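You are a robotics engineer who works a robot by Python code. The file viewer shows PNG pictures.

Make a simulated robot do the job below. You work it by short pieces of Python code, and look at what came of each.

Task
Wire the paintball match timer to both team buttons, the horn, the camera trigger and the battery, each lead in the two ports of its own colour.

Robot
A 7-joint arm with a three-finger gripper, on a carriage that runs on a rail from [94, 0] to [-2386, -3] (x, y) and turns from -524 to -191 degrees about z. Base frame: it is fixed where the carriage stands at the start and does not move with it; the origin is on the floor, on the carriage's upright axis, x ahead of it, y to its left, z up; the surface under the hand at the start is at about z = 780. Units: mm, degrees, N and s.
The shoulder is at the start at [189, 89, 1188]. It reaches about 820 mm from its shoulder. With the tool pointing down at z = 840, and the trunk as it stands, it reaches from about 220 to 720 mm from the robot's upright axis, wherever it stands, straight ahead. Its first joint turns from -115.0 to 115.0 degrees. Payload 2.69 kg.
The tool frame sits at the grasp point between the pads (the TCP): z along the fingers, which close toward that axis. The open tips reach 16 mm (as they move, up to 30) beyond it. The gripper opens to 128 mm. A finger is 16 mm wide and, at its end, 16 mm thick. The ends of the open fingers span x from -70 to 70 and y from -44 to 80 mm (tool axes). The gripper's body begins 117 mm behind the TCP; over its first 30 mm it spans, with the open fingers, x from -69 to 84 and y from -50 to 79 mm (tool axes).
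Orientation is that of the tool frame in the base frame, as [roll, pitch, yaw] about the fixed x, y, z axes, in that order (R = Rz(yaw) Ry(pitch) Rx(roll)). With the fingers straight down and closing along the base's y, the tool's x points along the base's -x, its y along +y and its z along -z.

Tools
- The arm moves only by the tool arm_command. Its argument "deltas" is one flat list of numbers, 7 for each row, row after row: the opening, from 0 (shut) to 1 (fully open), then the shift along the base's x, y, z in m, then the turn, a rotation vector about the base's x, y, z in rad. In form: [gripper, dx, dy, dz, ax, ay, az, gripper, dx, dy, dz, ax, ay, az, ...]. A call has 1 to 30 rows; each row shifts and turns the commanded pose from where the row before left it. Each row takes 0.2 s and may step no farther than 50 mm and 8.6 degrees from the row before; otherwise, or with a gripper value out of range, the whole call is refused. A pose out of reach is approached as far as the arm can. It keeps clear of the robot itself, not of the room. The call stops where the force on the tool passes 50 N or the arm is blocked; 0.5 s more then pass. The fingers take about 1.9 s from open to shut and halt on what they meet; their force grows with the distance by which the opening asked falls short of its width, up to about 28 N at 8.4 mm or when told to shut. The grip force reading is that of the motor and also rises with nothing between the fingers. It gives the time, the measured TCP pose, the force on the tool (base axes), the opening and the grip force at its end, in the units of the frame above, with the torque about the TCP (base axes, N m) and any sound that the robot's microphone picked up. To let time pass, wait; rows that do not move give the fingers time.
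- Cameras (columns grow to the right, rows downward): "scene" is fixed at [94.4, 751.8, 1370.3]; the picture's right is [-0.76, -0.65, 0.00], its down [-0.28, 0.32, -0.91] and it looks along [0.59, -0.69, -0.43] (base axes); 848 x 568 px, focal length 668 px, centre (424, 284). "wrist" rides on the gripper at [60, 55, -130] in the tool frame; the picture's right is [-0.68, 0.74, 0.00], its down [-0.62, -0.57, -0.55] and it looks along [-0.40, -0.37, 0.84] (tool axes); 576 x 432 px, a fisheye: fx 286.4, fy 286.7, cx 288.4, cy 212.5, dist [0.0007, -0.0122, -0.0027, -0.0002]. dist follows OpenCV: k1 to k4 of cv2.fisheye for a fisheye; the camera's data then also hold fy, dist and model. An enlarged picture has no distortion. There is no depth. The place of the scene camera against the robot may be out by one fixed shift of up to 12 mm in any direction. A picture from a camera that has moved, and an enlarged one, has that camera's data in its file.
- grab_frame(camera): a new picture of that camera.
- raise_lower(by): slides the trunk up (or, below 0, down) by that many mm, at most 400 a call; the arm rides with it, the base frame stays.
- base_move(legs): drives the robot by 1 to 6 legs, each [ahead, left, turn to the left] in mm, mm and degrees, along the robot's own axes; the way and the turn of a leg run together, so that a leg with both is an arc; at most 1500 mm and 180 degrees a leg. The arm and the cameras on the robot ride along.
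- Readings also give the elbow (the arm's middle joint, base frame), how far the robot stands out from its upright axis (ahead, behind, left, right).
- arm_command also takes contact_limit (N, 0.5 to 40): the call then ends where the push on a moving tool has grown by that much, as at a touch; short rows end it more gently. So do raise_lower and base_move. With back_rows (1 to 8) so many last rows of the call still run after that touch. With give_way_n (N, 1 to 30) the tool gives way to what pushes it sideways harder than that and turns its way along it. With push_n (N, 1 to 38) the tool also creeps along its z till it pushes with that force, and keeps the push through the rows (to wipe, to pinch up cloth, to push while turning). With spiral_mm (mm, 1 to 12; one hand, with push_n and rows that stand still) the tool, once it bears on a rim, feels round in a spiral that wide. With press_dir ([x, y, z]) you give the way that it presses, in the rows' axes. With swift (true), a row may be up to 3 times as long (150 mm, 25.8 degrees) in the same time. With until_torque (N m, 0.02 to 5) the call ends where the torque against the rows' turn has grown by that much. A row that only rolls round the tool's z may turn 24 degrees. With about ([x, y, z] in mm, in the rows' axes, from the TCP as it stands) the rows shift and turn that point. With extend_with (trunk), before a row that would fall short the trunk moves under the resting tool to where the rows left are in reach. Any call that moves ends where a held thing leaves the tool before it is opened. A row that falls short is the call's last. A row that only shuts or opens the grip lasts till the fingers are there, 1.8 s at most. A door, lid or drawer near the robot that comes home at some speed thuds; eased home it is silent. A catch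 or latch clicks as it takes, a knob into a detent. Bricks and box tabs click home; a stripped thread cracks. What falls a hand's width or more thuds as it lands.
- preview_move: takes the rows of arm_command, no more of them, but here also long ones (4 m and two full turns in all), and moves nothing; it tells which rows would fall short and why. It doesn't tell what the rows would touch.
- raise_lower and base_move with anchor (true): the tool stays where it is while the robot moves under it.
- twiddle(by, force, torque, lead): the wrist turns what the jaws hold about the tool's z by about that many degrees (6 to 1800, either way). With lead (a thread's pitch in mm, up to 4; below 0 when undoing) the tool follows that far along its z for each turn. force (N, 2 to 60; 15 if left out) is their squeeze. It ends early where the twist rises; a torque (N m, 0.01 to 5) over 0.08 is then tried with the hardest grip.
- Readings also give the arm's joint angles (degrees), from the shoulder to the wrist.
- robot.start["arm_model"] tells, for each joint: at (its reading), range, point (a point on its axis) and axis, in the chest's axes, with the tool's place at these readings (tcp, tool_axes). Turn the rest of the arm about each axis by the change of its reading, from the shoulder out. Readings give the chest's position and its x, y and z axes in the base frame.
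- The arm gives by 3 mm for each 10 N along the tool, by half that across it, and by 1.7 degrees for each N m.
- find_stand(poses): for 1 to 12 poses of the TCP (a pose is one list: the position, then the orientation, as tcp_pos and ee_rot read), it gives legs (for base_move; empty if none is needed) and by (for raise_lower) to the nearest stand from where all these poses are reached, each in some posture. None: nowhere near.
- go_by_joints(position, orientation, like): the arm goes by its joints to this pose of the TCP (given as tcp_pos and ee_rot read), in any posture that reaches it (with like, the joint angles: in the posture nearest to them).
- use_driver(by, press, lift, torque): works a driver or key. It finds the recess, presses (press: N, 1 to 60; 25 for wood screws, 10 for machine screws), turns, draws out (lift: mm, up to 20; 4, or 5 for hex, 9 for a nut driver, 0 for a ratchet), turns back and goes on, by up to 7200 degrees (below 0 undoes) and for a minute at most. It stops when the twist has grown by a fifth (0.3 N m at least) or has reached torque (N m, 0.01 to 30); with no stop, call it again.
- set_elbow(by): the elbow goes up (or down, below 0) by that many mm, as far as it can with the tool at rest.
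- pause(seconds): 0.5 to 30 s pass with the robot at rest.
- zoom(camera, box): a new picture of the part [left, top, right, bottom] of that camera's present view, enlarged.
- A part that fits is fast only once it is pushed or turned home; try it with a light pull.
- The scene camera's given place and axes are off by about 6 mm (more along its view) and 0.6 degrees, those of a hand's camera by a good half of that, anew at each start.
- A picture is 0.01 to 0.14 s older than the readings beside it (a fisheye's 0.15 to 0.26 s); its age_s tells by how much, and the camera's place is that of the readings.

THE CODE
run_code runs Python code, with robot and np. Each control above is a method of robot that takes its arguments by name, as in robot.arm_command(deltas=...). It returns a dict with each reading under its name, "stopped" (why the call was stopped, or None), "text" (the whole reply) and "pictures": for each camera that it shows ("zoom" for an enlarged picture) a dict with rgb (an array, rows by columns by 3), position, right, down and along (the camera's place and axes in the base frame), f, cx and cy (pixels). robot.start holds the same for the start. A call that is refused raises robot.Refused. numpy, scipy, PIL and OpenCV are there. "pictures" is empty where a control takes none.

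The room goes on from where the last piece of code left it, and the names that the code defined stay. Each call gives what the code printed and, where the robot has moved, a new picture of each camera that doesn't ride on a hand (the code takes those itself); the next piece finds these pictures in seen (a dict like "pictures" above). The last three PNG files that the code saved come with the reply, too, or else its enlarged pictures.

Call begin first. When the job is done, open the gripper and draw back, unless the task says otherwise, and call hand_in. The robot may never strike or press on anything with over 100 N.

Request:
begin()

```text
The code runs in /workdir/runs/start0.
time_s: 0.0
tcp_pos: [529.6, 265.9, 1158.9]
ee_rot: [180.0, 0.1, -180.0]
ft_force: [0.3, -0.2, -0.8]
ft_torque: [-0.02, 0.02, 0.03]
gripper_width: 128.0
grip_force: 0.0
joint angles: [-34.6, 7.0, 23.7, 79.2, -27.4, 92.1, 0.2]
elbow: [319.1, 159.6, 1455.3]
trunk travel left (down, up): [-825.0, 165.0]
robot x, y, heading: [2.1, 1.4, -0.2]
stands out: [609.0, 2597.0, 355.0, 219.0]
chest position: [0.8, -0.0, 1208.0]
chest axes: [[1.0, 0.0, 0.0], [0.0, 1.0, 0.0], [0.0, 0.0, 1.0]]
at 0 s; pictures: scene
```

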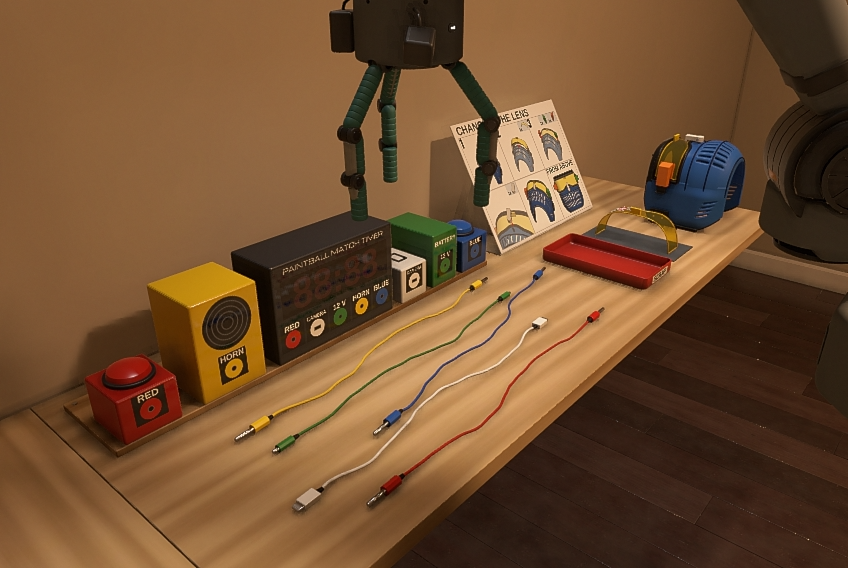

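```python
import numpy as np, cv2, json
from PIL import Image
print({k:(v if k!='pictures' else list(v)) for k,v in robot.start.items()})
for k,v in robot.start['pictures'].items():
    print(k,{a:b for a,b in v.items() if a!='rgb'})
w=robot.grab_frame(camera='wrist')
print(w['text'])
print({a:b for a,b in w['pictures']['wrist'].items() if a!='rgb'})
Image.fromarray(w['pictures']['wrist']['rgb']).resize((1152,864),Image.LANCZOS).save('w.png')
z=robot.zoom(camera='scene',box=[220,190,500,380]); Image.fromarray(z['pictures']['zoom']['rgb']).save('z1.png')
print({a:b for a,b in z['pictures']['zoom'].items() if a!='rgb'}, z['pictures']['zoom']['rgb'].shape)
z=robot.zoom(camera='scene',box=[210,380,440,534]); Image.fromarray(z['pictures']['zoom']['rgb']).save('z2.png')
```

```text
{'stopped': None, 'text': 'time_s: 0.0\ntcp_pos: [529.6, 265.9, 1158.9]\nee_rot: [180.0, 0.1, -180.0]\nft_force: [0.3, -0.2, -0.8]\nft_torque: [-0.02, 0.02, 0.03]\ngripper_width: 128.0\ngrip_force: 0.0\njoint angles: [-34.6, 7.0, 23.7, 79.2, -27.4, 92.1, 0.2]\nelbow: [319.1, 159.6, 1455.3]\ntrunk travel left (down, up): [-825.0, 165.0]\nrobot x, y, heading: [2.1, 1.4, -0.2]\nstands out: [609.0, 2597.0, 355.0, 219.0]\nchest position: [0.8, -0.0, 1208.0]\nchest axes: [[1.0, 0.0, 0.0], [0.0, 1.0, 0.0], [0.0, 0.0, 1.0]]', 'time_s': 0.0, 'tcp_pos': [529.6, 265.9, 1158.9], 'ee_rot': [180.0, 0.1, -180.0], 'ft_force': [0.3, -0.2, -0.8], 'ft_torque': [-0.02, 0.02, 0.03], 'gripper_width': 128.0, 'grip_force': 0.0, 'joint angles': [-34.6, 7.0, 23.7, 79.2, -27.4, 92.1, 0.2], 'elbow': [319.1, 159.6, 1455.3], 'trunk travel left (down, up)': [-825.0, 165.0], 'robot x, y, heading': [2.1, 1.4, -0.2], 'stands out': [609.0, 2597.0, 355.0, 219.0], 'chest position': [0.8, -0.0, 1208.0], 'chest axes': [[1.0, 0.0, 0.0],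 [0.0, 1.0, 0.0], [0.0, 0.0, 1.0]], 'pictures': ['scene', 'wrist'], 'arm_model': {'at': [-34.58, 6.98, 23.72, 79.15, -27.42, 92.09, 0.18], 'range': [[-112.0, 112.0], [-135.0, 135.0], [-18.0, 155.0], [2.0, 147.0], [-164.0, 164.0], [-164.0, 164.0], [-172.0, 172.0]], 'point': [[60.0, 0.0, -100.0], [189.3, 89.1, -20.0], [189.3, 89.1, 0.0], [320.2, 157.5, 248.8], [391.5, 194.8, 266.4], [528.5, 266.4, 231.1], [528.5, 266.4, 161.1]], 'axis': [[0.0, 0.0, -1.0], [0.0, 0.0, -1.0], [-0.4632, 0.8862, 0.0], [-0.4632, 0.8862, 0.0], [0.864, 0.4516, -0.2228], [-0.0027, 0.8659, -0.5001], [0.0, 0.0, -1.0]], 'slides': [False, False, False, False, False, False, False], 'tcp': [528.5, 266.4, -48.9], 'tool_axes': [[-1.0, 0.0001, 0.0], [0.0001, 1.0, 0.0], [0.0, 0.0, -1.0]]}}
scene {'position': array([  94.4,  751.8, 1370.3]), 'right': array([-0.7573, -0.6531,  0.    ]), 'down': array([-0.2778,  0.3221, -0.9051]), 'along': array([ 0.5911, -0.6854, -0.4253]), 'f': 668.2, 'cx': 424.0, 'cy': 284.0, 'age_s': 0.023}
wrist {'position': array([ 468.8,  322. , 1289.2]), 'right': array([0.6761, 0.7368, 0.0012]), 'down': array([ 0.6161, -0.5664,  0.5474]), 'along': array([ 0.4041, -0.3693, -0.8369]), 'f': 286.4, 'cx': 288.4, 'cy': 212.5, 'fy': 286.7, 'dist': array([ 0.0007, -0.0122, -0.0027, -0.0002]), 'model': 'fisheye', 'age_s': 0.213}
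taken
{'position': array([ 468.8,  322. , 1289.2]), 'right': array([0.6761, 0.7368, 0.0012]), 'down': array([ 0.6161, -0.5664,  0.5474]), 'along': array([ 0.4041, -0.3693, -0.8369]), 'f': 286.4, 'cx': 288.4, 'cy': 212.5, 'fy': 286.7, 'dist': array([ 0.0007, -0.0122, -0.0027, -0.0002]), 'model': 'fisheye', 'age_s': 0.213}
{'position': array([  94.4,  751.8, 1370.3]), 'right': array([-0.7573, -0.6531,  0.    ]), 'down': array([-0.2778,  0.3221, -0.9051]), 'along': array([ 0.5911, -0.6854, -0.4253]), 'f': 1997.5, 'cx': 615.3, 'cy': 281.0, 'age_s': 0.023} (568, 848, 3)
at 0 s; pictures: w.png, z1.png, z2.png
```

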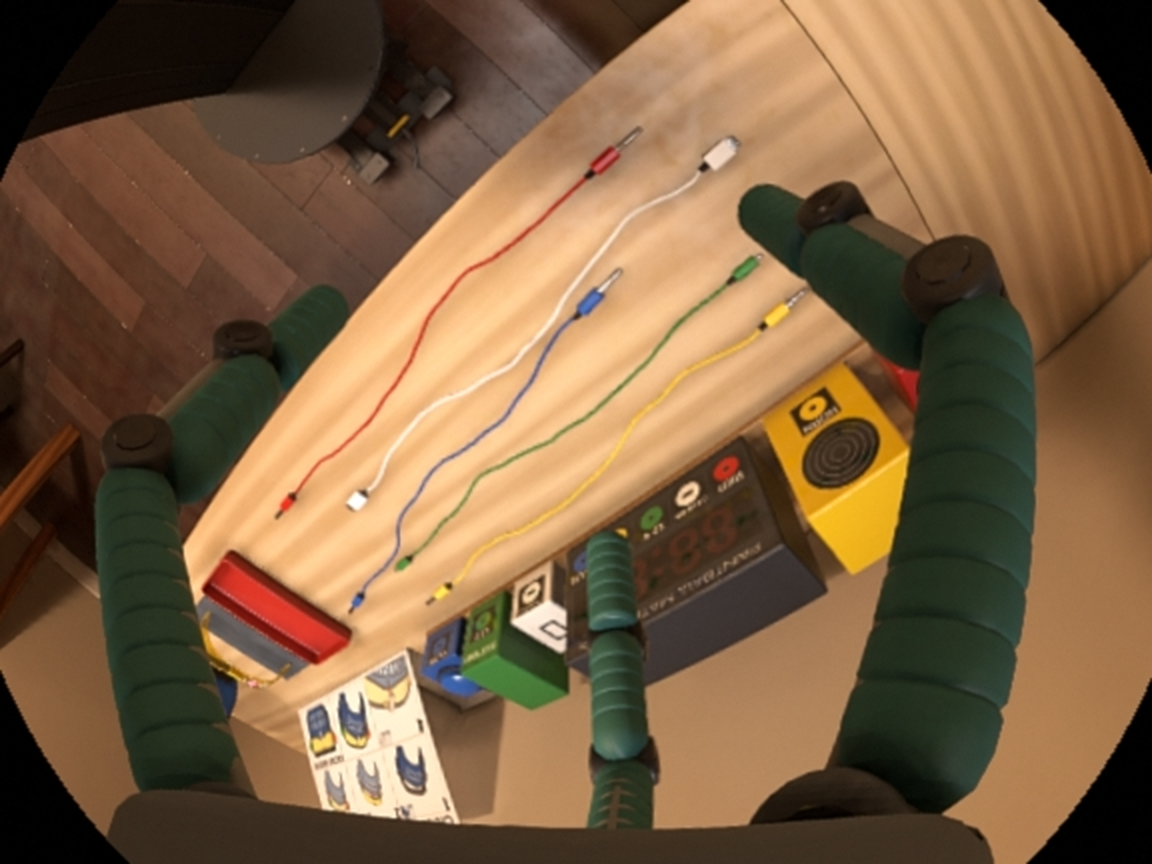

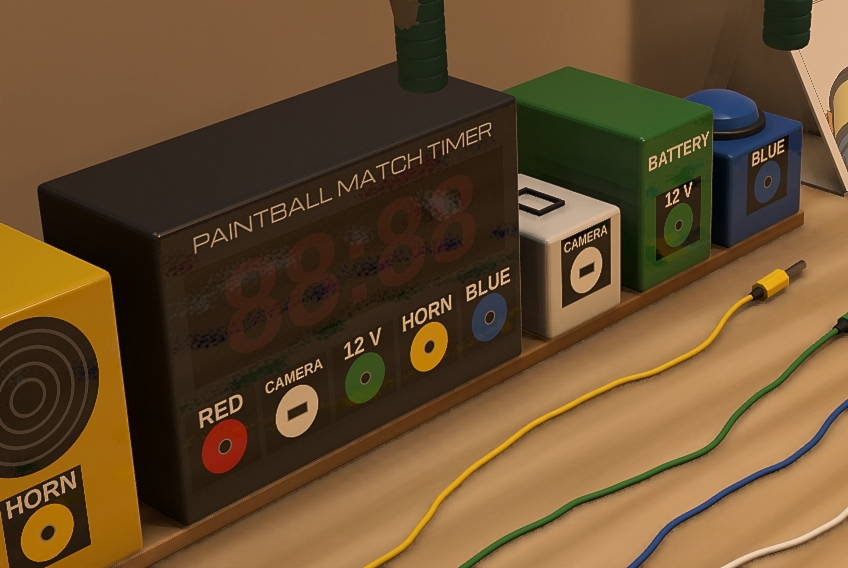

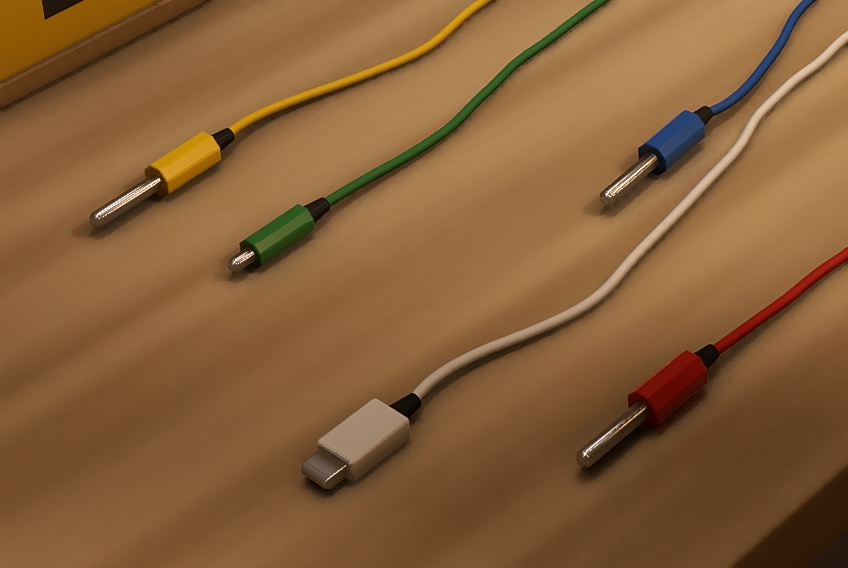

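```python
from scipy.spatial.transform import Rotation as Rot
np.set_printoptions(precision=1,suppress=True,linewidth=150)
def ray(c,u,v):
    if c.get('model')=='fisheye':
        K=np.array([[c['f'],0,c['cx']],[0,c['fy'],c['cy']],[0,0,1.]])
        p=cv2.fisheye.undistortPoints(np.array([[[u,v]]],float),K,np.array(c['dist'],float))[0,0]
    else: p=((u-c['cx'])/c['f'],(v-c['cy'])/c['f'])
    d=p[0]*np.array(c['right'])+p[1]*np.array(c['down'])+np.array(c['along'])
    return np.array(c['position'],float),d/np.linalg.norm(d)
def onplane(c,u,v,val,ax=2):
    o,d=ray(c,u,v); return o+d*(val-o[ax])/d[ax]
def proj(c,P):
    P=np.array(P,float)-c['position']; x,y,z=P@c['right'],P@c['down'],P@c['along']
    if c.get('model')=='fisheye':
        r=np.hypot(x,y); th=np.arctan2(r,z); k=c['dist']; td=th*(1+k[0]*th**2+k[1]*th**4+k[2]*th**6+k[3]*th**8)
        return np.array([c['cx']+c['f']*td*x/r,c['cy']+c['fy']*td*y/r])
    return np.array([c['cx']+c['f']*x/z,c['cy']+c['f']*y/z])
def tri(rays):
    A=np.zeros((3,3));b=np.zeros(3)
    for o,d in rays:
        M=np.eye(3)-np.outer(d,d);A+=M;b+=M@o
    P=np.linalg.solve(A,b)
    return P,[round(float(np.linalg.norm(np.cross(P-o,d))),2) for o,d in rays]
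S0=robot.start['pictures']['scene']; W0=w['pictures']['wrist']
pts={'yL':((261,424),(776,316)),'gL':((286,443),(746,267)),'bL':((392,419),(591,301)),'wL':((308,498),(721,153)),'rL':((391,485),(605,160)),
'yR':((476,285),(442,592)),'gR':((504,296),(403,564)),'bR':((538,274),(357,601)),'wR':((540,322),(357,500)),'rR':((594,316),(288,503)),
'T_red':((293,339),(727,468)),'T_cam':((317,327),(688,493)),'T_12':((340,316),(652,518)),'horn':((234,368),(813,408)),'cam':((414,281),(532,592)),'bat':((445,265),(484,620))}
for k,(a,b) in pts.items():
    print(k,*tri([ray(S0,*a),ray(W0,b[0]/2,b[1]/2)]),onplane(S0,*a,786))
for k,a in {'T_horn':(361,306),'T_blue':(382,296),'blue':(475,251),'red':(151,409)}.items():
    print(k,onplane(S0,*a,820))
for a in [(380,568),(550,420),(762,228),(117,457),(485,266)]: print(a,onplane(S0,*a,780))
```

```text
yL [741.5 332.7 810.3] [5.43, 5.43] [776.3 316.  786. ]
gL [681.7 337.7 812.8] [5.15, 5.15] [715.8 319.6 786. ]
bL [613.  212.2 815.2] [3.44, 3.44] [643.2 185.9 786. ]
wL [586.8 382.3 809.7] [4.37, 4.37] [612.1 368.7 786. ]
rL [528.6 303.7 811. ] [3.43, 3.43] [550.9 285.9 786. ]
yR [ 754.  -162.1  840.8] [0.81, 0.81] [ 822.6 -255.8  786. ]
gR [ 692.8 -163.8  836.9] [0.2, 0.2] [ 750. -251.  786.]
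bR [ 691.5 -272.   842.8] [1.98, 1.98] [ 755.8 -385.8  786. ]
wR [ 597.3 -129.7  830.5] [1.6, 1.6] [ 638.3 -204.7  786. ]
rR [ 540.7 -210.5  827.6] [3.65, 3.65] [ 574.6 -290.7  786. ]
T_red [817.6 209.  860.1] [6.49, 6.49] [932.3 131.2 786. ]
T_cam [813.4 164.  863.9] [6.8, 6.8] [933.6  75.  786. ]
T_12 [811.4 118.4 866.5] [5.64, 5.64] [933.5  18.8 786. ]
horn [824.2 310.8 853.3] [7.15, 7.15] [930.6 254.1 786. ]
cam [798.6 -42.7 877.3] [3.14, 3.14] [ 931.8 -187.4  786. ]
bat [ 788.1 -112.7  887.9] [1.39, 1.39] [ 935.5 -293.9  786. ]
T_horn [884.4  10.3 820. ]
T_blue [884.2 -44.  820. ]
blue [ 885.3 -334.3  820. ]
red [879.7 420.2 820. ]
(380, 568) [475.5 383.4 780. ]
(550, 420) [473.8  32.2 780. ]
(762, 228) [  485.1 -1009.7   780. ]
(117, 457) [870.4 481.6 780. ]
(485, 266) [ 873.9 -357.9  780. ]
at 0 s; pictures: none, as the robot has not moved
```

```python
ST={'r':robot.start,'g':1.0}
def Rm(e): return Rot.from_euler('xyz',e,degrees=True)
def upd(r):
    ST['r']=r; return r
def cur(): return np.array(ST['r']['tcp_pos'],float),Rm(ST['r']['ee_rot'])
def brief(r=None):
    r=r or ST['r']
    print('t',r.get('time_s'),'pos',r['tcp_pos'],'rot',r['ee_rot'],'F',r['ft_force'],'T',r['ft_torque'],'w',r['gripper_width'],'gf',r['grip_force'],'stop',r['stopped'],'J',r['joint angles'])
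    for l in r['text'].split('\n'):
        if not l.split(':')[0] in ('time_s','tcp_pos','ee_rot','ft_force','ft_torque','gripper_width','grip_force','joint angles','elbow','trunk travel left (down, up)','robot x, y, heading','stands out','chest position','chest axes'): print('   >>',l)
def grip(g,n=1):
    ST['g']=g
    return upd(robot.arm_command(deltas=[g,0,0,0,0,0,0]*n))
def zoom(cam,box): return robot.zoom(camera=cam,box=[int(round(b)) for b in box])['pictures']['zoom']
def wr(): return robot.grab_frame(camera='wrist')['pictures']['wrist']
def save(p,name,s=1):
    im=Image.fromarray(p['rgb'] if isinstance(p,dict) else p)
    if s!=1: im=im.resize((int(im.width*s),int(im.height*s)),Image.LANCZOS)
    im.save(name)
ims=[];ims2=[]
for g in (0.25,0.12,0.0):
    r=grip(g,2); brief(r); print(list(r['pictures']))
    ims.append(zoom('scene',[270,30,560,260])['rgb'][:,150:700])
    ims2.append(zoom('wrist',[208,140,368,300])['rgb'])
save(np.hstack(ims),'a.png'); save(np.hstack(ims2),'b.png'); save(wr(),'c.png',2)
```

```text
t 1.6 pos [529.6, 265.9, 1159.0] rot [180.0, 0.1, -180.0] F [-0.8, 0.1, 0.4] T [-0.03, 0.01, 0.0] w 31.9 gf 0.0 stop None J [-34.6, 7.0, 23.7, 79.1, -27.4, 92.1, 0.2]
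   >> mean force: [-0.15, 0.12, -0.04]
   >> joints allow a turn about the tool's z of: [220.0, -180.0]
[]
t 2.5 pos [529.6, 265.9, 1159.0] rot [180.0, 0.1, -180.0] F [-0.3, -0.6, 0.1] T [0.02, 0.01, 0.04] w 14.6 gf 0.1 stop None J [-34.6, 7.0, 23.7, 79.1, -27.4, 92.1, 0.2]
   >> mean force: [0.08, -0.06, -0.24]
   >> joints allow a turn about the tool's z of: [220.0, -180.0]
[]
t 3.4 pos [529.6, 265.9, 1159.0] rot [180.0, 0.1, -180.0] F [-0.5, -0.8, 0.4] T [-0.01, -0.03, 0.0] w 2.6 gf 28.0 stop None J [-34.6, 7.0, 23.7, 79.1, -27.4, 92.1, 0.2]
   >> mean force: [-0.26, 0.17, -0.25]
   >> joints allow a turn about the tool's z of: [220.0, -180.0]
[]
at 3 s; pictures: scene, a.png, b.png, c.png
```

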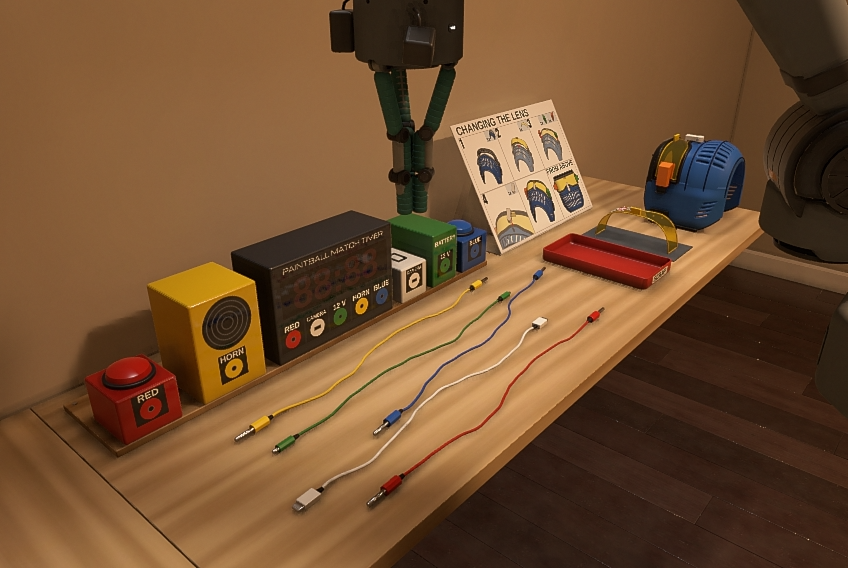

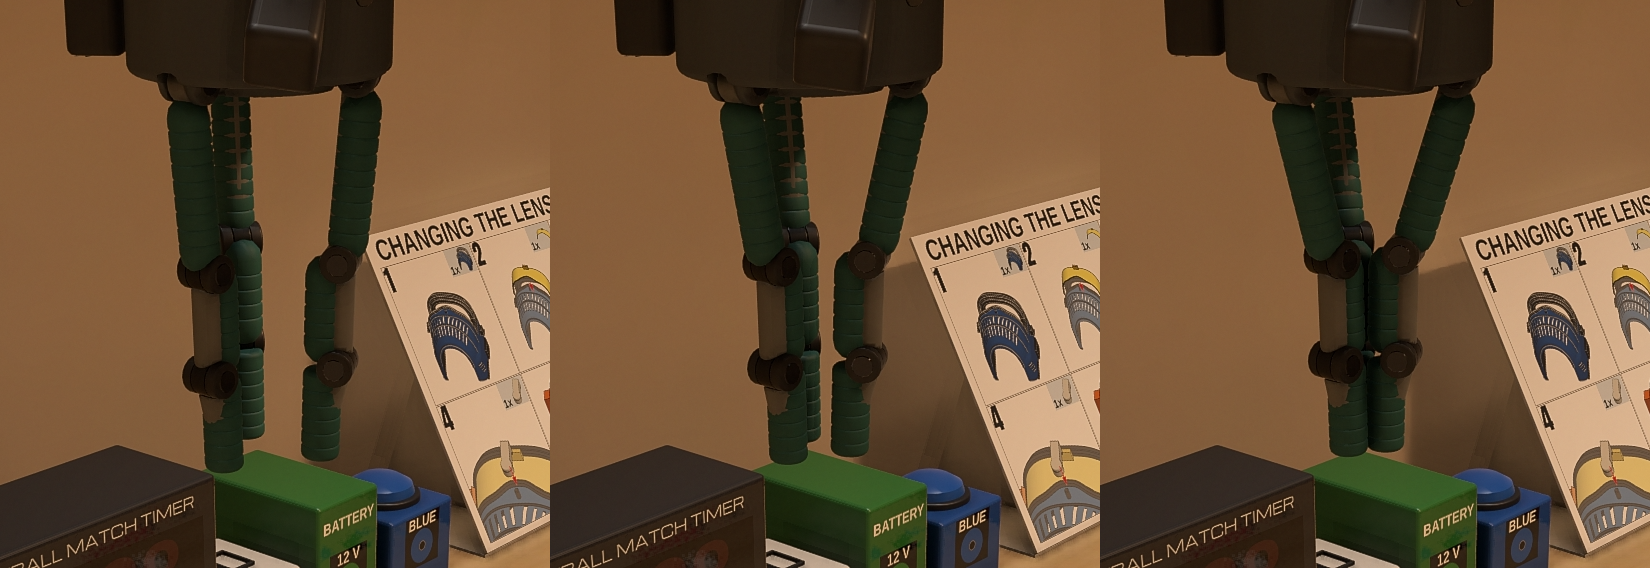

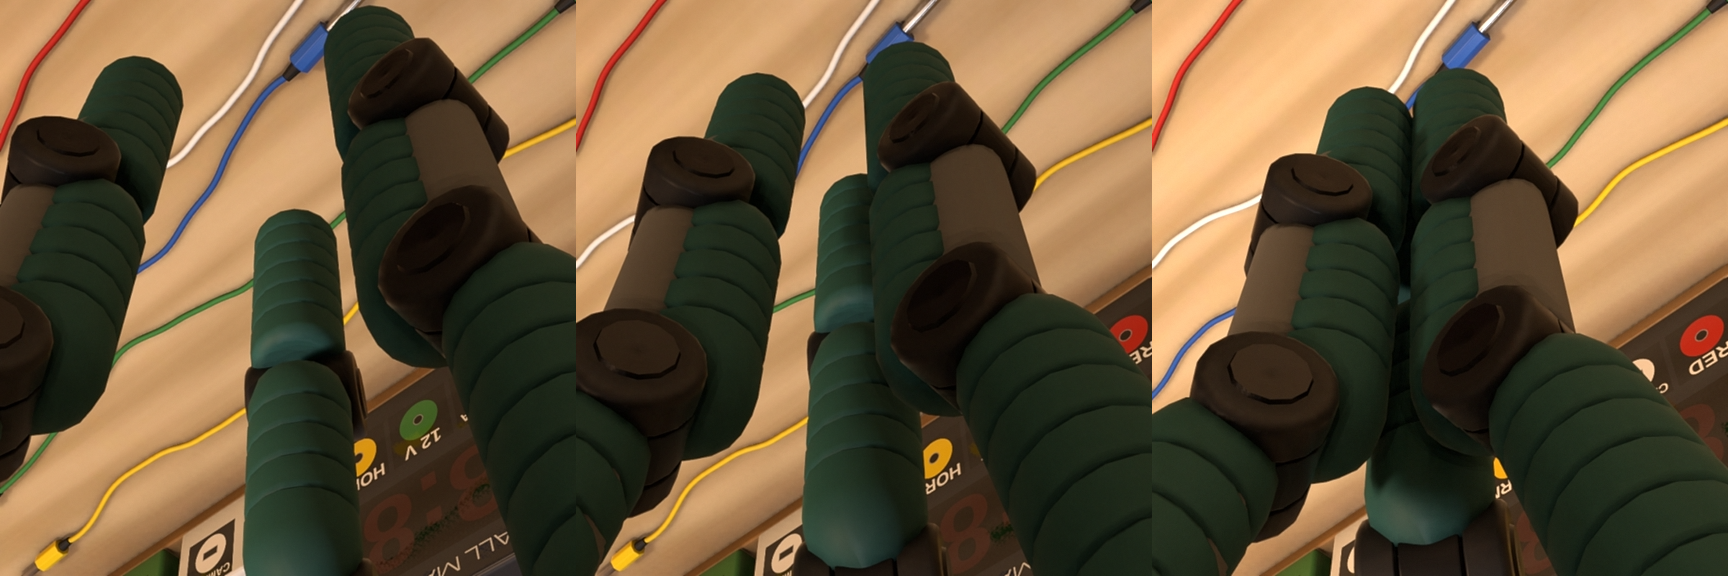

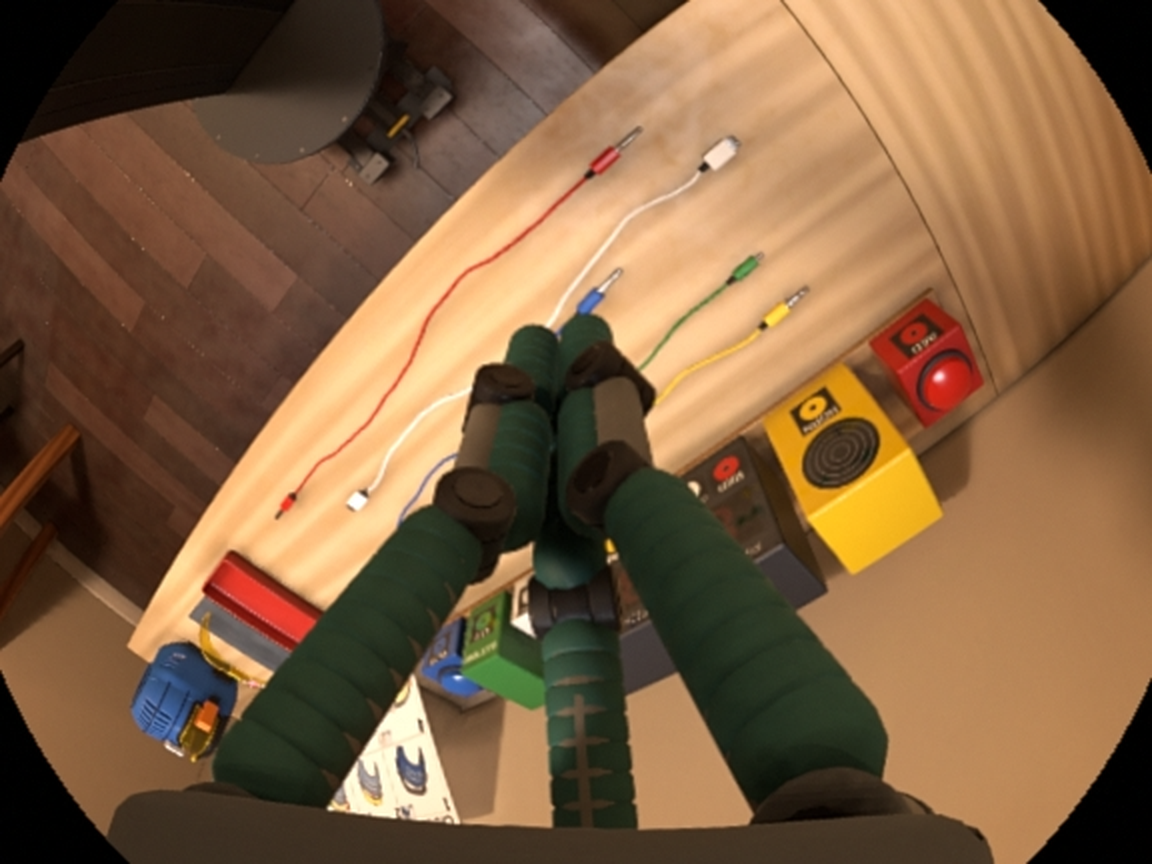

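```python
def rows_to(p0,R0,p1,R1,g,step=25,astep=6,nmin=1):
    d=np.array(p1,float)-p0; rv=(R1*R0.inv()).as_rotvec()
    n=max(nmin,int(np.ceil(np.linalg.norm(d)/step)),int(np.ceil(np.degrees(np.linalg.norm(rv))/astep)))
    return [[g,*(d/n/1000),*(rv/n)] for _ in range(n)]
def run_rows(rows,**kw):
    r=None
    for i in range(0,len(rows),30):
        r=upd(robot.arm_command(deltas=[float(x) for row in rows[i:i+30] for x in row],**kw))
        if r['stopped']: print('STOPPED',r['stopped']); break
    return r
def goto(p=None,R=None,g=None,step=25,astep=6,quiet=False,**kw):
    p0,R0=cur()
    if g is not None: ST['g']=g
    r=run_rows(rows_to(p0,R0,p0 if p is None else p,R0 if R is None else R,ST['g'],step,astep),**kw)
    if not quiet: brief(r)
    return r
def prev(wps,g=None):
    p0,R0=cur(); rows=[]
    for p,R in wps:
        rows+=rows_to(p0,R0,p,R,ST['g'] if g is None else g,1e9,90); p0,R0=np.array(p,float),R
    r=robot.preview_move(deltas=[float(x) for row in rows for x in row]); print(r['text']); return r
DOWN=Rm([180,0,180])
def Rz(a): return Rot.from_euler('z',a,degrees=True)
def Ry(a): return Rot.from_euler('y',a,degrees=True)
def Rx(a): return Rot.from_euler('x',a,degrees=True)
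grip(1.0,2); brief()
r=upd(robot.base_move(legs=[[85,0,0]])); brief(); print(r['text'])
prev([([660,290,960],Rz(42.5)*DOWN)])
```

```text
t 5.3 pos [529.6, 265.9, 1159.0] rot [180.0, 0.1, -180.0] F [0.2, -0.5, -0.2] T [0.0, -0.02, 0.0] w 128.2 gf 0.0 stop None J [-34.6, 7.0, 23.7, 79.1, -27.4, 92.1, 0.2]
   >> mean force: [-0.01, -0.04, -0.1]
   >> joints allow a turn about the tool's z of: [220.0, -180.0]
t 6.8 pos [613.4, 267.1, 1157.6] rot [180.0, 0.0, 179.9] F [0.0, 0.1, -0.6] T [0.01, 0.03, -0.01] w 128.2 gf 0.0 stop None J [-34.6, 7.0, 23.7, 79.2, -27.4, 92.1, 0.2]
time_s: 6.8
tcp_pos: [613.4, 267.1, 1157.6]
ee_rot: [180.0, 0.0, 179.9]
ft_force: [0.0, 0.1, -0.6]
ft_torque: [0.01, 0.03, -0.01]
gripper_width: 128.2
grip_force: 0.0
joint angles: [-34.6, 7.0, 23.7, 79.2, -27.4, 92.1, 0.2]
elbow: [401.7, 156.9, 1457.2]
trunk travel left (down, up): [-825.0, 165.0]
robot x, y, heading: [85.7, 1.8, -0.0]
stands out: [610.0, 2680.0, 355.0, 218.0]
chest position: [85.8, 0.0, 1208.3]
chest axes: [[1.0, -0.0001, -0.001], [0.0001, 1.0, 0.0], [0.001, 0.0, 1.0]]
every row is in reach
at 7 s; pictures: scene
```

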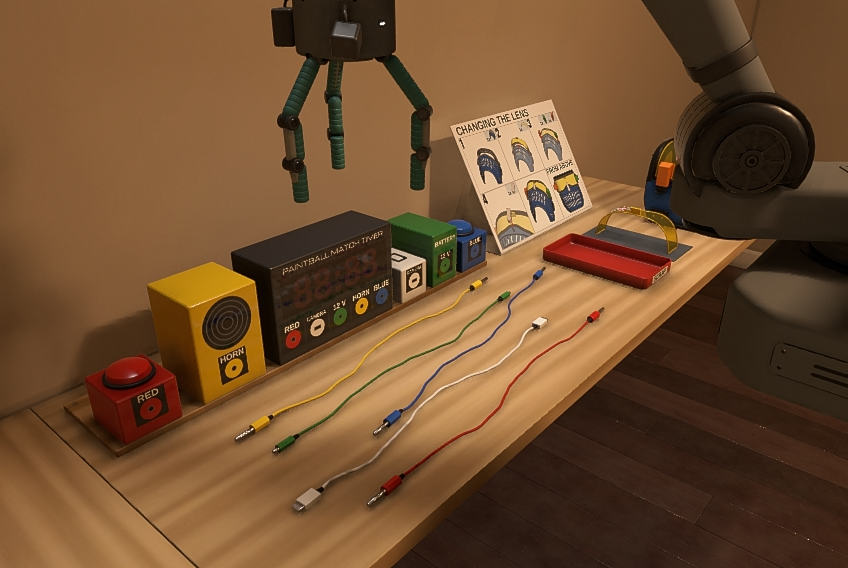

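```python
V={}
def snap(name,s=2,show=True):
    p=wr(); p['tcp']=cur(); V[name]=p
    if show: save(p,name+'.png',s)
    return p
goto([640,290,920],Rz(42.5)*DOWN,step=35); upd(robot.pause(seconds=0.6)); brief(); snap('v1')
print(ST['r']['text'])
```

```text
t 8.9 pos [637.2, 288.1, 922.3] rot [-180.0, -0.2, -137.5] F [-0.1, 0.1, 0.0] T [0.01, 0.0, 0.03] w 128.2 gf 0.1 stop None J [-31.7, 1.8, 50.5, 91.2, -11.9, 44.8, -24.1]
   >> joints allow a turn about the tool's z of: [210.0, -150.0]
t 9.5 pos [637.4, 288.1, 922.4] rot [-180.0, -0.2, -137.5] F [-0.6, 0.6, -0.4] T [-0.02, -0.01, 0.03] w 128.2 gf 0.0 stop None J [-31.7, 1.9, 50.4, 91.3, -11.8, 44.7, -24.0]
   >> mean force: [0.18, 0.12, -0.04]
time_s: 9.5
tcp_pos: [637.4, 288.1, 922.4]
ee_rot: [-180.0, -0.2, -137.5]
ft_force: [-0.6, 0.6, -0.4]
mean force: [0.18, 0.12, -0.04]
ft_torque: [-0.02, -0.01, 0.03]
gripper_width: 128.2
grip_force: 0.0
joint angles: [-31.7, 1.9, 50.4, 91.3, -11.8, 44.7, -24.0]
elbow: [490.3, 205.0, 1363.5]
trunk travel left (down, up): [-825.0, 165.0]
robot x, y, heading: [86.2, 1.8, -0.0]
stands out: [641.0, 2681.0, 362.0, 218.0]
chest position: [83.7, 0.4, 1207.2]
chest axes: [[1.0, 0.0, 0.0], [0.0, 1.0, 0.0], [0.0, 0.0, 1.0]]
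at 10 s; pictures: scene, v1.png
```

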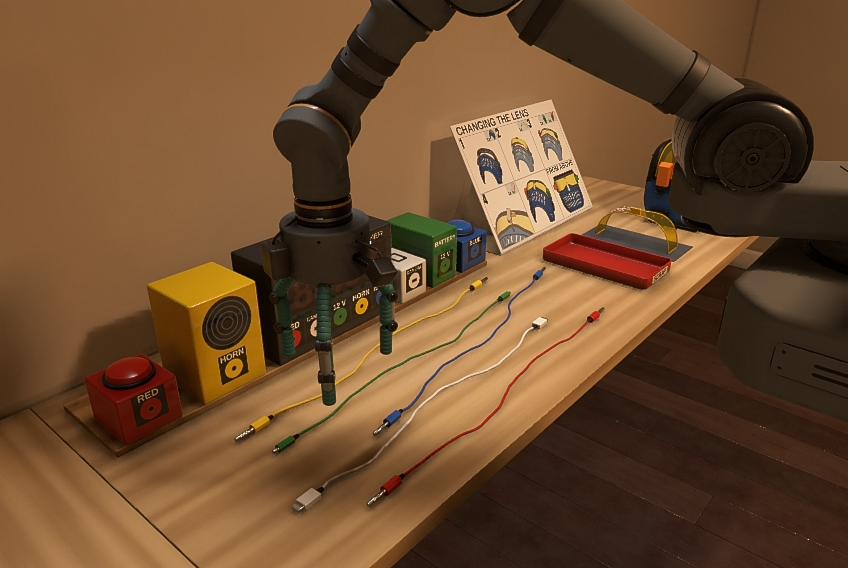

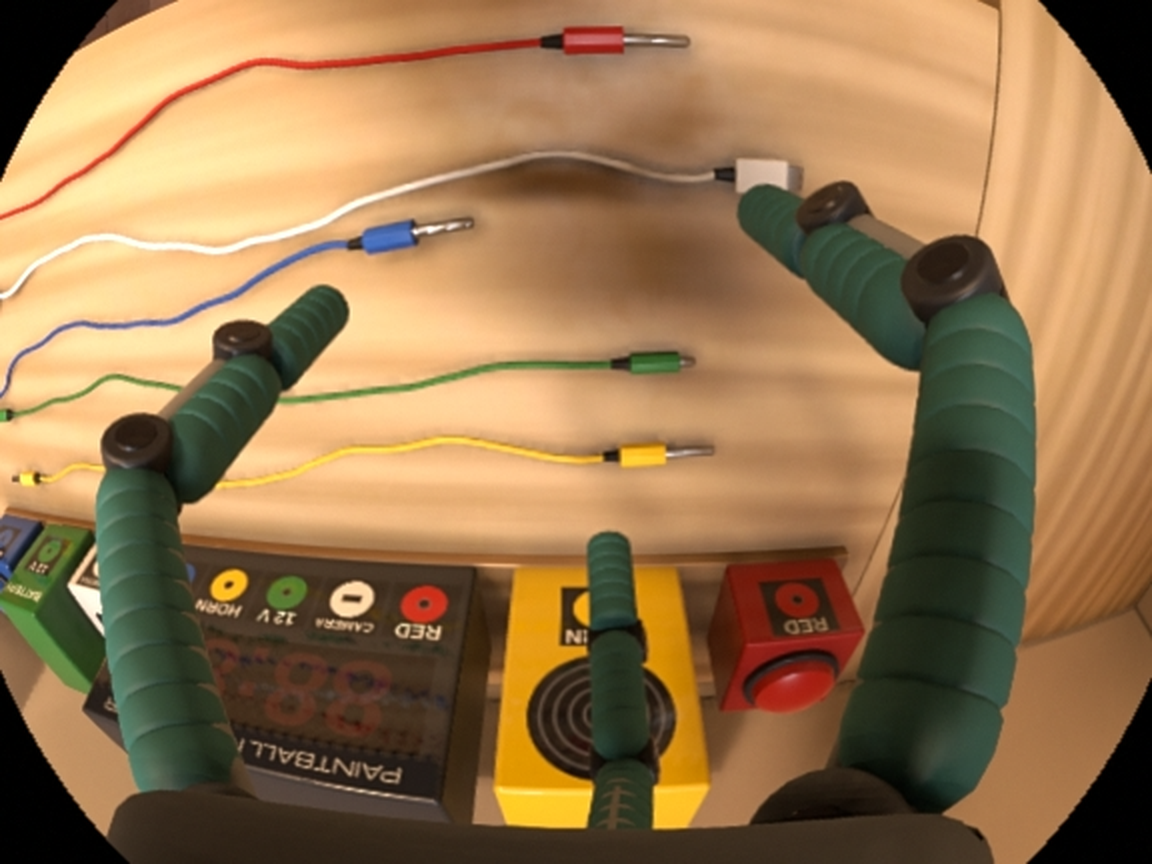

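```python
def zat(P,half=25,cam='wrist',c=None):
    c=c or (wr() if cam=='wrist' else S0)
    u,v=proj(c,P); W,H=(576,432) if cam=='wrist' else (848,568)
    hx=half*W/H
    z=zoom(cam,[max(0,u-hx),max(0,v-half),min(W,u+hx),min(H,v+half)]); z['tcp']=cur()
    return z
def projN(c,P):
    Q=P-np.array(c['position']); x,y,z=Q@c['right'],Q@c['down'],Q@c['along']
    if c.get('model')=='fisheye':
        r=np.hypot(x,y)+1e-9; th=np.arctan2(r,z); k=c['dist']; td=th*(1+k[0]*th**2+k[1]*th**4+k[2]*th**6+k[3]*th**8)
        return c['cx']+c['f']*td*x/r,c['cy']+c['fy']*td*y/r
    return c['cx']+c['f']*x/z,c['cy']+c['f']*y/z
def rect(c,C,ex,ey,w=90,h=50,s=8,grid=10,lab=None):
    C=np.array(C,float);ex=np.array(ex,float);ey=np.array(ey,float)
    a=(np.arange(int(w*s))-w*s/2)/s;b=(np.arange(int(h*s))-h*s/2)/s
    P=C+a[None,:,None]*ex+b[:,None,None]*ey
    u,v=projN(c,P)
    im=cv2.remap(c['rgb'],u.astype(np.float32),v.astype(np.float32),cv2.INTER_CUBIC)
    if grid:
        for k in range(-int(w/2//grid),int(w/2//grid)+1):
            x=int(round(w*s/2+k*grid*s))
            cv2.line(im,(x,0),(x,12),(0,255,255),1); cv2.putText(im,str(k*grid),(x+2,22),0,0.35,(0,255,255),1)
            for j in range(-int(h/2//grid),int(h/2//grid)+1):
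                y=int(round(h*s/2+j*grid*s)); cv2.drawMarker(im,(x,y),(0,255,255),0,7 if (j or k) else 15,1)
        for j in range(-int(h/2//grid),int(h/2//grid)+1):
            y=int(round(h*s/2+j*grid*s)); cv2.putText(im,str(j*grid),(2,y-2),0,0.35,(0,255,255),1)
    if lab: cv2.putText(im,lab,(30,im.shape[0]-6),0,0.5,(255,255,255),1)
    return im
c=V['v1']; ims=[]
for k,(u,v) in {'rL':(594,40),'wL':(762,174),'bL':(390,237),'gL':(654,362),'yL':(643,455)}.items():
    P=onplane(c,u/2,v/2,787); print(k,P)
    z=zat(P,45,c=c); V['v1'+k]=z
    ims.append(rect(z,P,[0,1,0],[1,0,0],w=100,h=36,lab=k))
print({a:b for a,b in z.items() if a!='rgb'},z['rgb'].shape)
ims.append(ims[0]*0)
save(np.vstack([np.hstack(ims[i:i+2]) for i in (0,2,4)]),'a.png')
```

```text
rL [531.3 296.2 787. ]
wL [589.8 375.2 787. ]
bL [621.1 198.1 787. ]
gL [690.6 329.  787. ]
yL [750.3 326.9 787. ]
{'position': array([ 556.5,  289.7, 1052.4]), 'right': array([ 0.,  1., -0.]), 'down': array([0.8, 0. , 0.5]), 'along': array([ 0.5, -0. , -0.8]), 'f': 1314.6, 'cx': 123.1, 'cy': 217.1, 'age_s': 0.214, 'tcp': (array([637.4, 288.1, 922.4]), Rotation.from_matrix(array([[-0.7, -0.7, -0. ],
                            [-0.7,  0.7, -0. ],
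                            [ 0. , -0. , -1. ]])))} (576, 576, 3)
at 10 s; pictures: a.png
```

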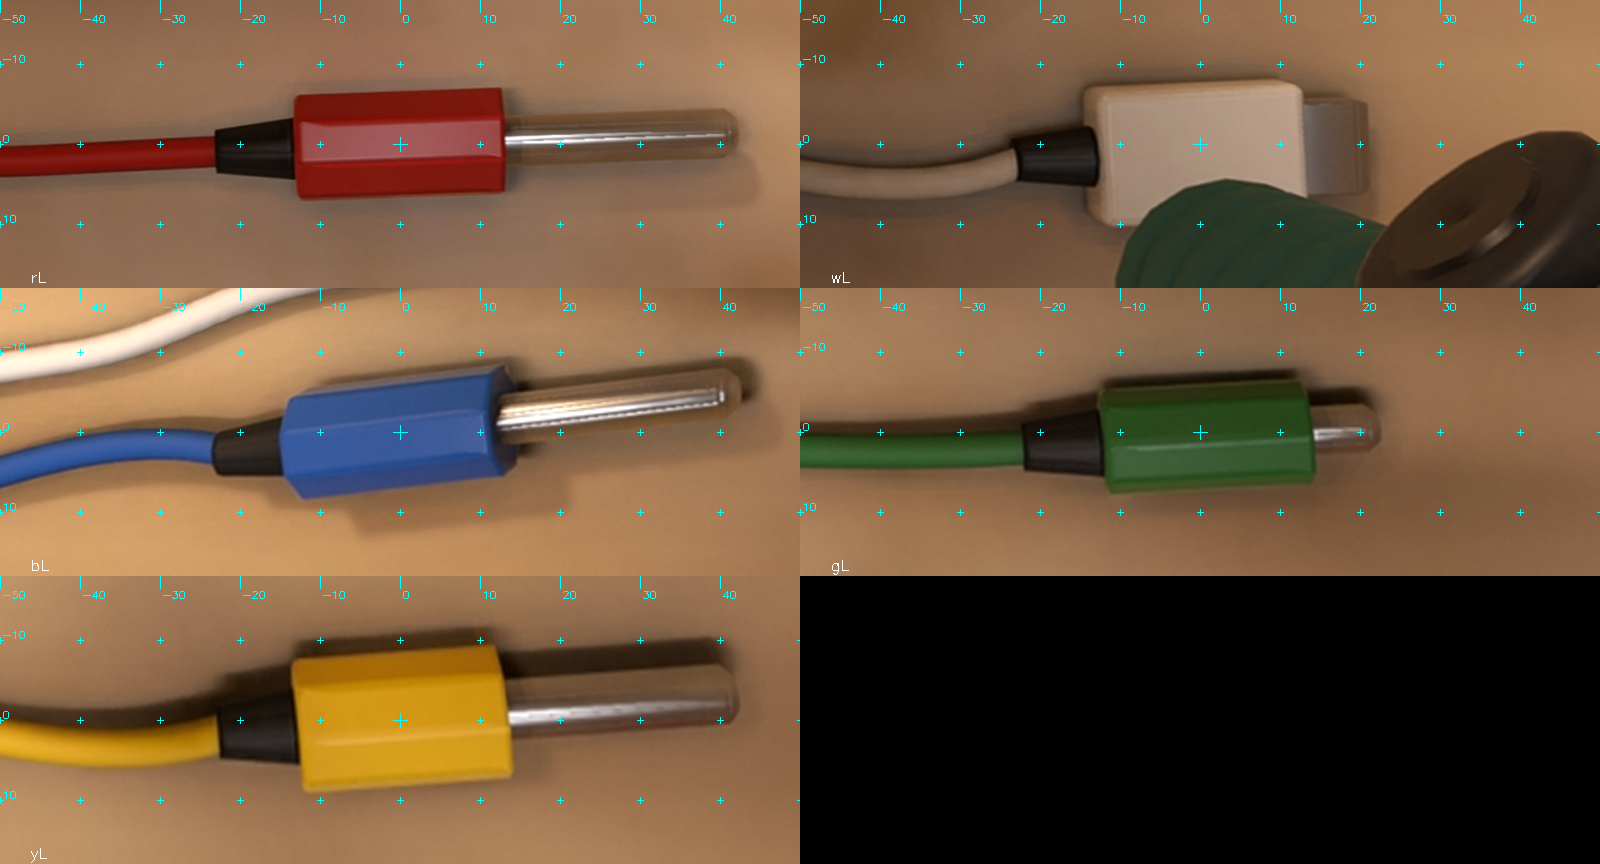

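```python
def RT(psi,th,roll=0): return Rz(psi)*Rx(roll)*Ry(-th)*Rz(-90)*DOWN
def fs(poses):
    r=robot.find_stand(poses=[[*map(float,p),*map(float,R.as_euler('xyz',degrees=True))] for p,R in poses]); print(r['text']); return r
prev([([700,250,920],RT(0,50))])
prev([([700,250,920],RT(0,50)),([800,420,840],RT(0,50)),([800,100,840],RT(0,50)),([800,-320,840],RT(0,50))])
prev([([750,300,900],RT(90,50)),([750,300,810],RT(90,50)),([530,260,810],RT(90,50))])
prev([([700,0,920],RT(0,50)),([780,-220,900],RT(-90,50)),([790,-220,810],RT(-90,50)),([720,-350,810],RT(-90,50)),([550,-260,810],RT(-90,50))])
m=robot.start['arm_model']; print(m)
```

```text
every row is in reach
every row is in reach
every row is in reach
would fall short: row 4 (row 4: the arm can't take that pose from this posture; short by 27.0 mm and 0.0 degrees; another posture of the arm reaches the last pose; with extend_with the robot looks for a place from which the rows are in reach)
{'at': [-34.58, 6.98, 23.72, 79.15, -27.42, 92.09, 0.18], 'range': [[-112.0, 112.0], [-135.0, 135.0], [-18.0, 155.0], [2.0, 147.0], [-164.0, 164.0], [-164.0, 164.0], [-172.0, 172.0]], 'point': [[60.0, 0.0, -100.0], [189.3, 89.1, -20.0], [189.3, 89.1, 0.0], [320.2, 157.5, 248.8], [391.5, 194.8, 266.4], [528.5, 266.4, 231.1], [528.5, 266.4, 161.1]], 'axis': [[0.0, 0.0, -1.0], [0.0, 0.0, -1.0], [-0.4632, 0.8862, 0.0], [-0.4632, 0.8862, 0.0], [0.864, 0.4516, -0.2228], [-0.0027, 0.8659, -0.5001], [0.0, 0.0, -1.0]], 'slides': [False, False, False, False, False, False, False], 'tcp': [528.5, 266.4, -48.9], 'tool_axes': [[-1.0, 0.0001, 0.0], [0.0001, 1.0, 0.0], [0.0, 0.0, -1.0]]}
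at 10 s; pictures: scene
```

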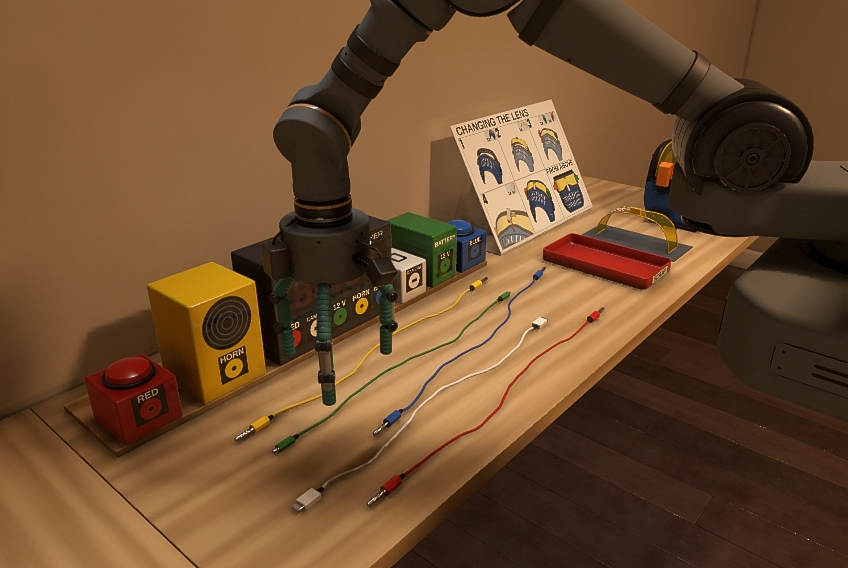

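```python
goto([660,250,1030],step=35)
upd(robot.raise_lower(by=-110)); brief()
c=V['v1']
print(tri([ray(c,424/2,604/2),ray(W0,727/2,468/2)]),tri([ray(c,351/2,600/2),ray(W0,688/2,493/2)]),tri([ray(c,287/2,592/2),ray(W0,652/2,518/2)]))
goto([720,200,910],RT(0,40),step=35); upd(robot.pause(seconds=0.6)); brief(); snap('v2')
```

```text
t 10.8 pos [661.2, 250.8, 1031.0] rot [-180.0, 0.1, -137.3] F [-0.5, -0.6, 0.1] T [-0.03, 0.0, 0.04] w 128.2 gf 0.1 stop None J [-26.7, 1.2, 38.3, 85.7, -17.8, 65.4, -34.8]
   >> joints allow a turn about the tool's z of: [220.0, -140.0]
t 12.7 pos [663.1, 251.0, 919.7] rot [-179.9, 0.1, -137.3] F [-1.0, 0.1, 0.2] T [0.02, 0.01, -0.02] w 128.2 gf 0.0 stop None J [-27.6, 2.3, 38.4, 85.6, -17.9, 65.5, -35.0]
(array([829.3, 197.5, 836.1]), [2.13, 2.13]) (array([823. , 151.5, 842.2]), [1.34, 1.34]) (array([829.6, 100. , 835.9]), [1.1, 1.1])
t 17.8 pos [719.9, 200.2, 909.8] rot [139.7, -0.2, 89.9] F [0.1, 0.1, -0.4] T [-0.01, 0.01, -0.04] w 128.2 gf 0.0 stop None J [-94.7, 88.7, 45.1, 93.3, 112.8, -4.5, -15.8]
   >> joints allow a turn about the tool's z of: [120.0, -240.0]
t 18.4 pos [720.3, 200.6, 910.1] rot [139.7, -0.1, 90.0] F [0.3, 1.0, 0.2] T [0.02, -0.02, 0.0] w 128.2 gf 0.0 stop None J [-94.6, 88.6, 45.1, 93.3, 112.8, -4.5, -15.9]
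   >> mean force: [0.36, 0.02, -0.28]
at 18 s; pictures: scene, v2.png
```

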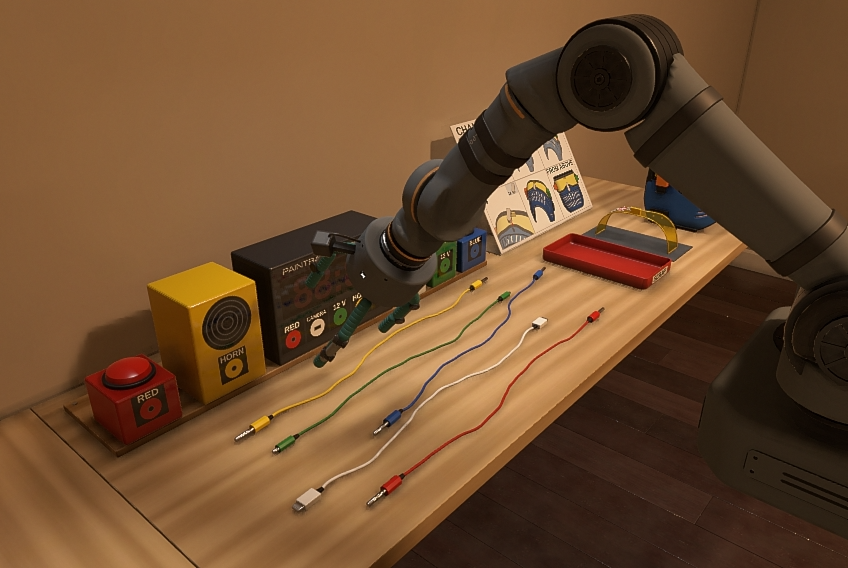

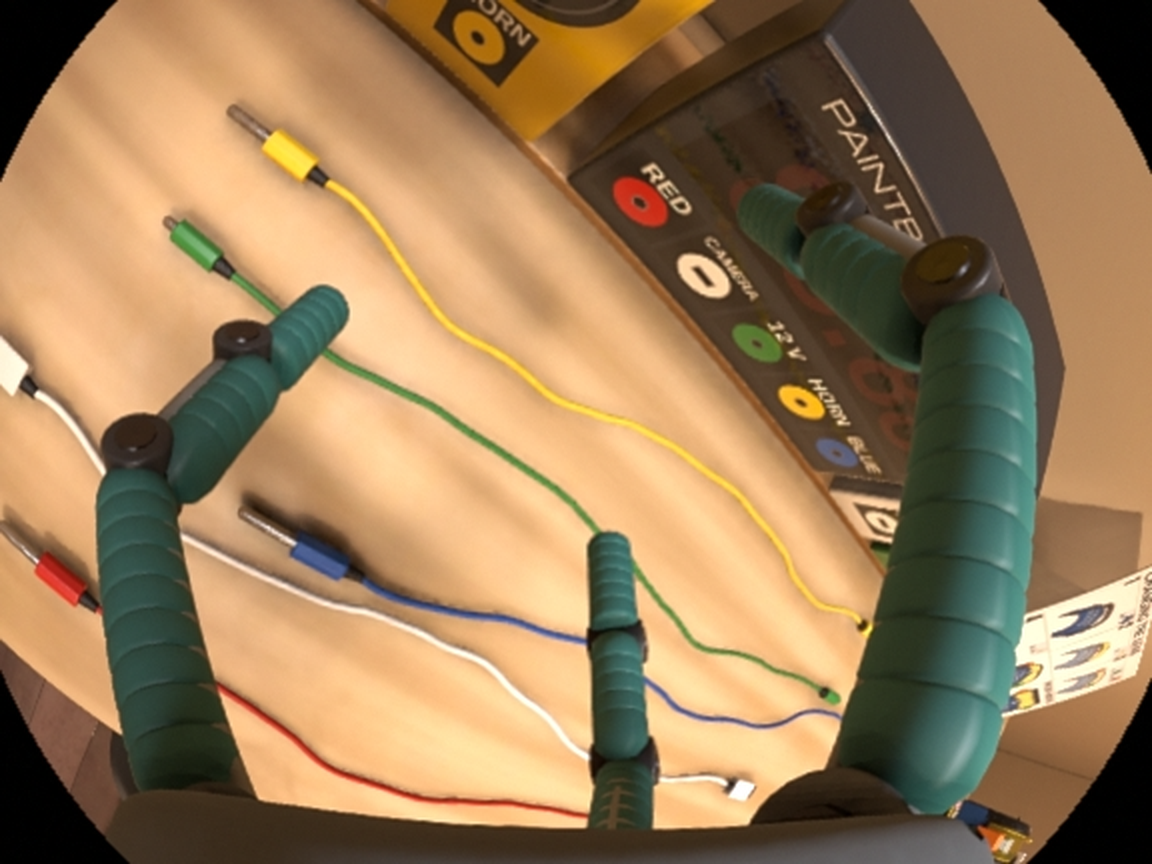

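```python
c1,c2=V['v1'],V['v2']
for k,a,b in [('Tr',(424,604),(640,202)),('Tw',(351,600),(703,275)),('Tg',(287,592),(757,343)),('Ty',(229,585),(802,401)),('yL',(643,455),(290,155)),('gL',(654,362),(196,244)),('bL',(390,237),(321,556))]:
    print(k,tri([ray(c1,a[0]/2,a[1]/2),ray(c2,b[0]/2,b[1]/2)]))
for k,a in [('horn',(477,39)),('Tb',(836,452))]: print(k,onplane(c2,a[0]/2,a[1]/2,840,0))
ims=[]
for a in [(477,39),(640,202),(703,275),(757,343),(802,401),(836,452)]:
    P=onplane(c2,a[0]/2,a[1]/2,840,0); z=zat(P,32,c=c2); ims.append(rect(z,P,[0,-1,0],[0,0,-1],44,44,10))
save(np.vstack([np.hstack(ims[:3]),np.hstack(ims[3:])]),'a.png')
```

```text
Tr (array([844.4, 196.5, 825. ]), [6.11, 6.11])
Tw (array([847.6, 144.1, 822.3]), [6.49, 6.49])
Tg (array([855.5,  86.4, 813.4]), [5.52, 5.52])
Ty (array([860.8,  28.2, 808.9]), [5.18, 5.18])
yL (array([753.4, 332.1, 787.4]), [5.71, 5.71])
gL (array([695.6, 335.5, 783.3]), [6.37, 6.37])
bL (array([624.1, 201.3, 780.3]), [5.45, 5.45])
horn [840.  311.9 831.9]
Tb [840.   10.4 832.8]
at 18 s; pictures: a.png
```

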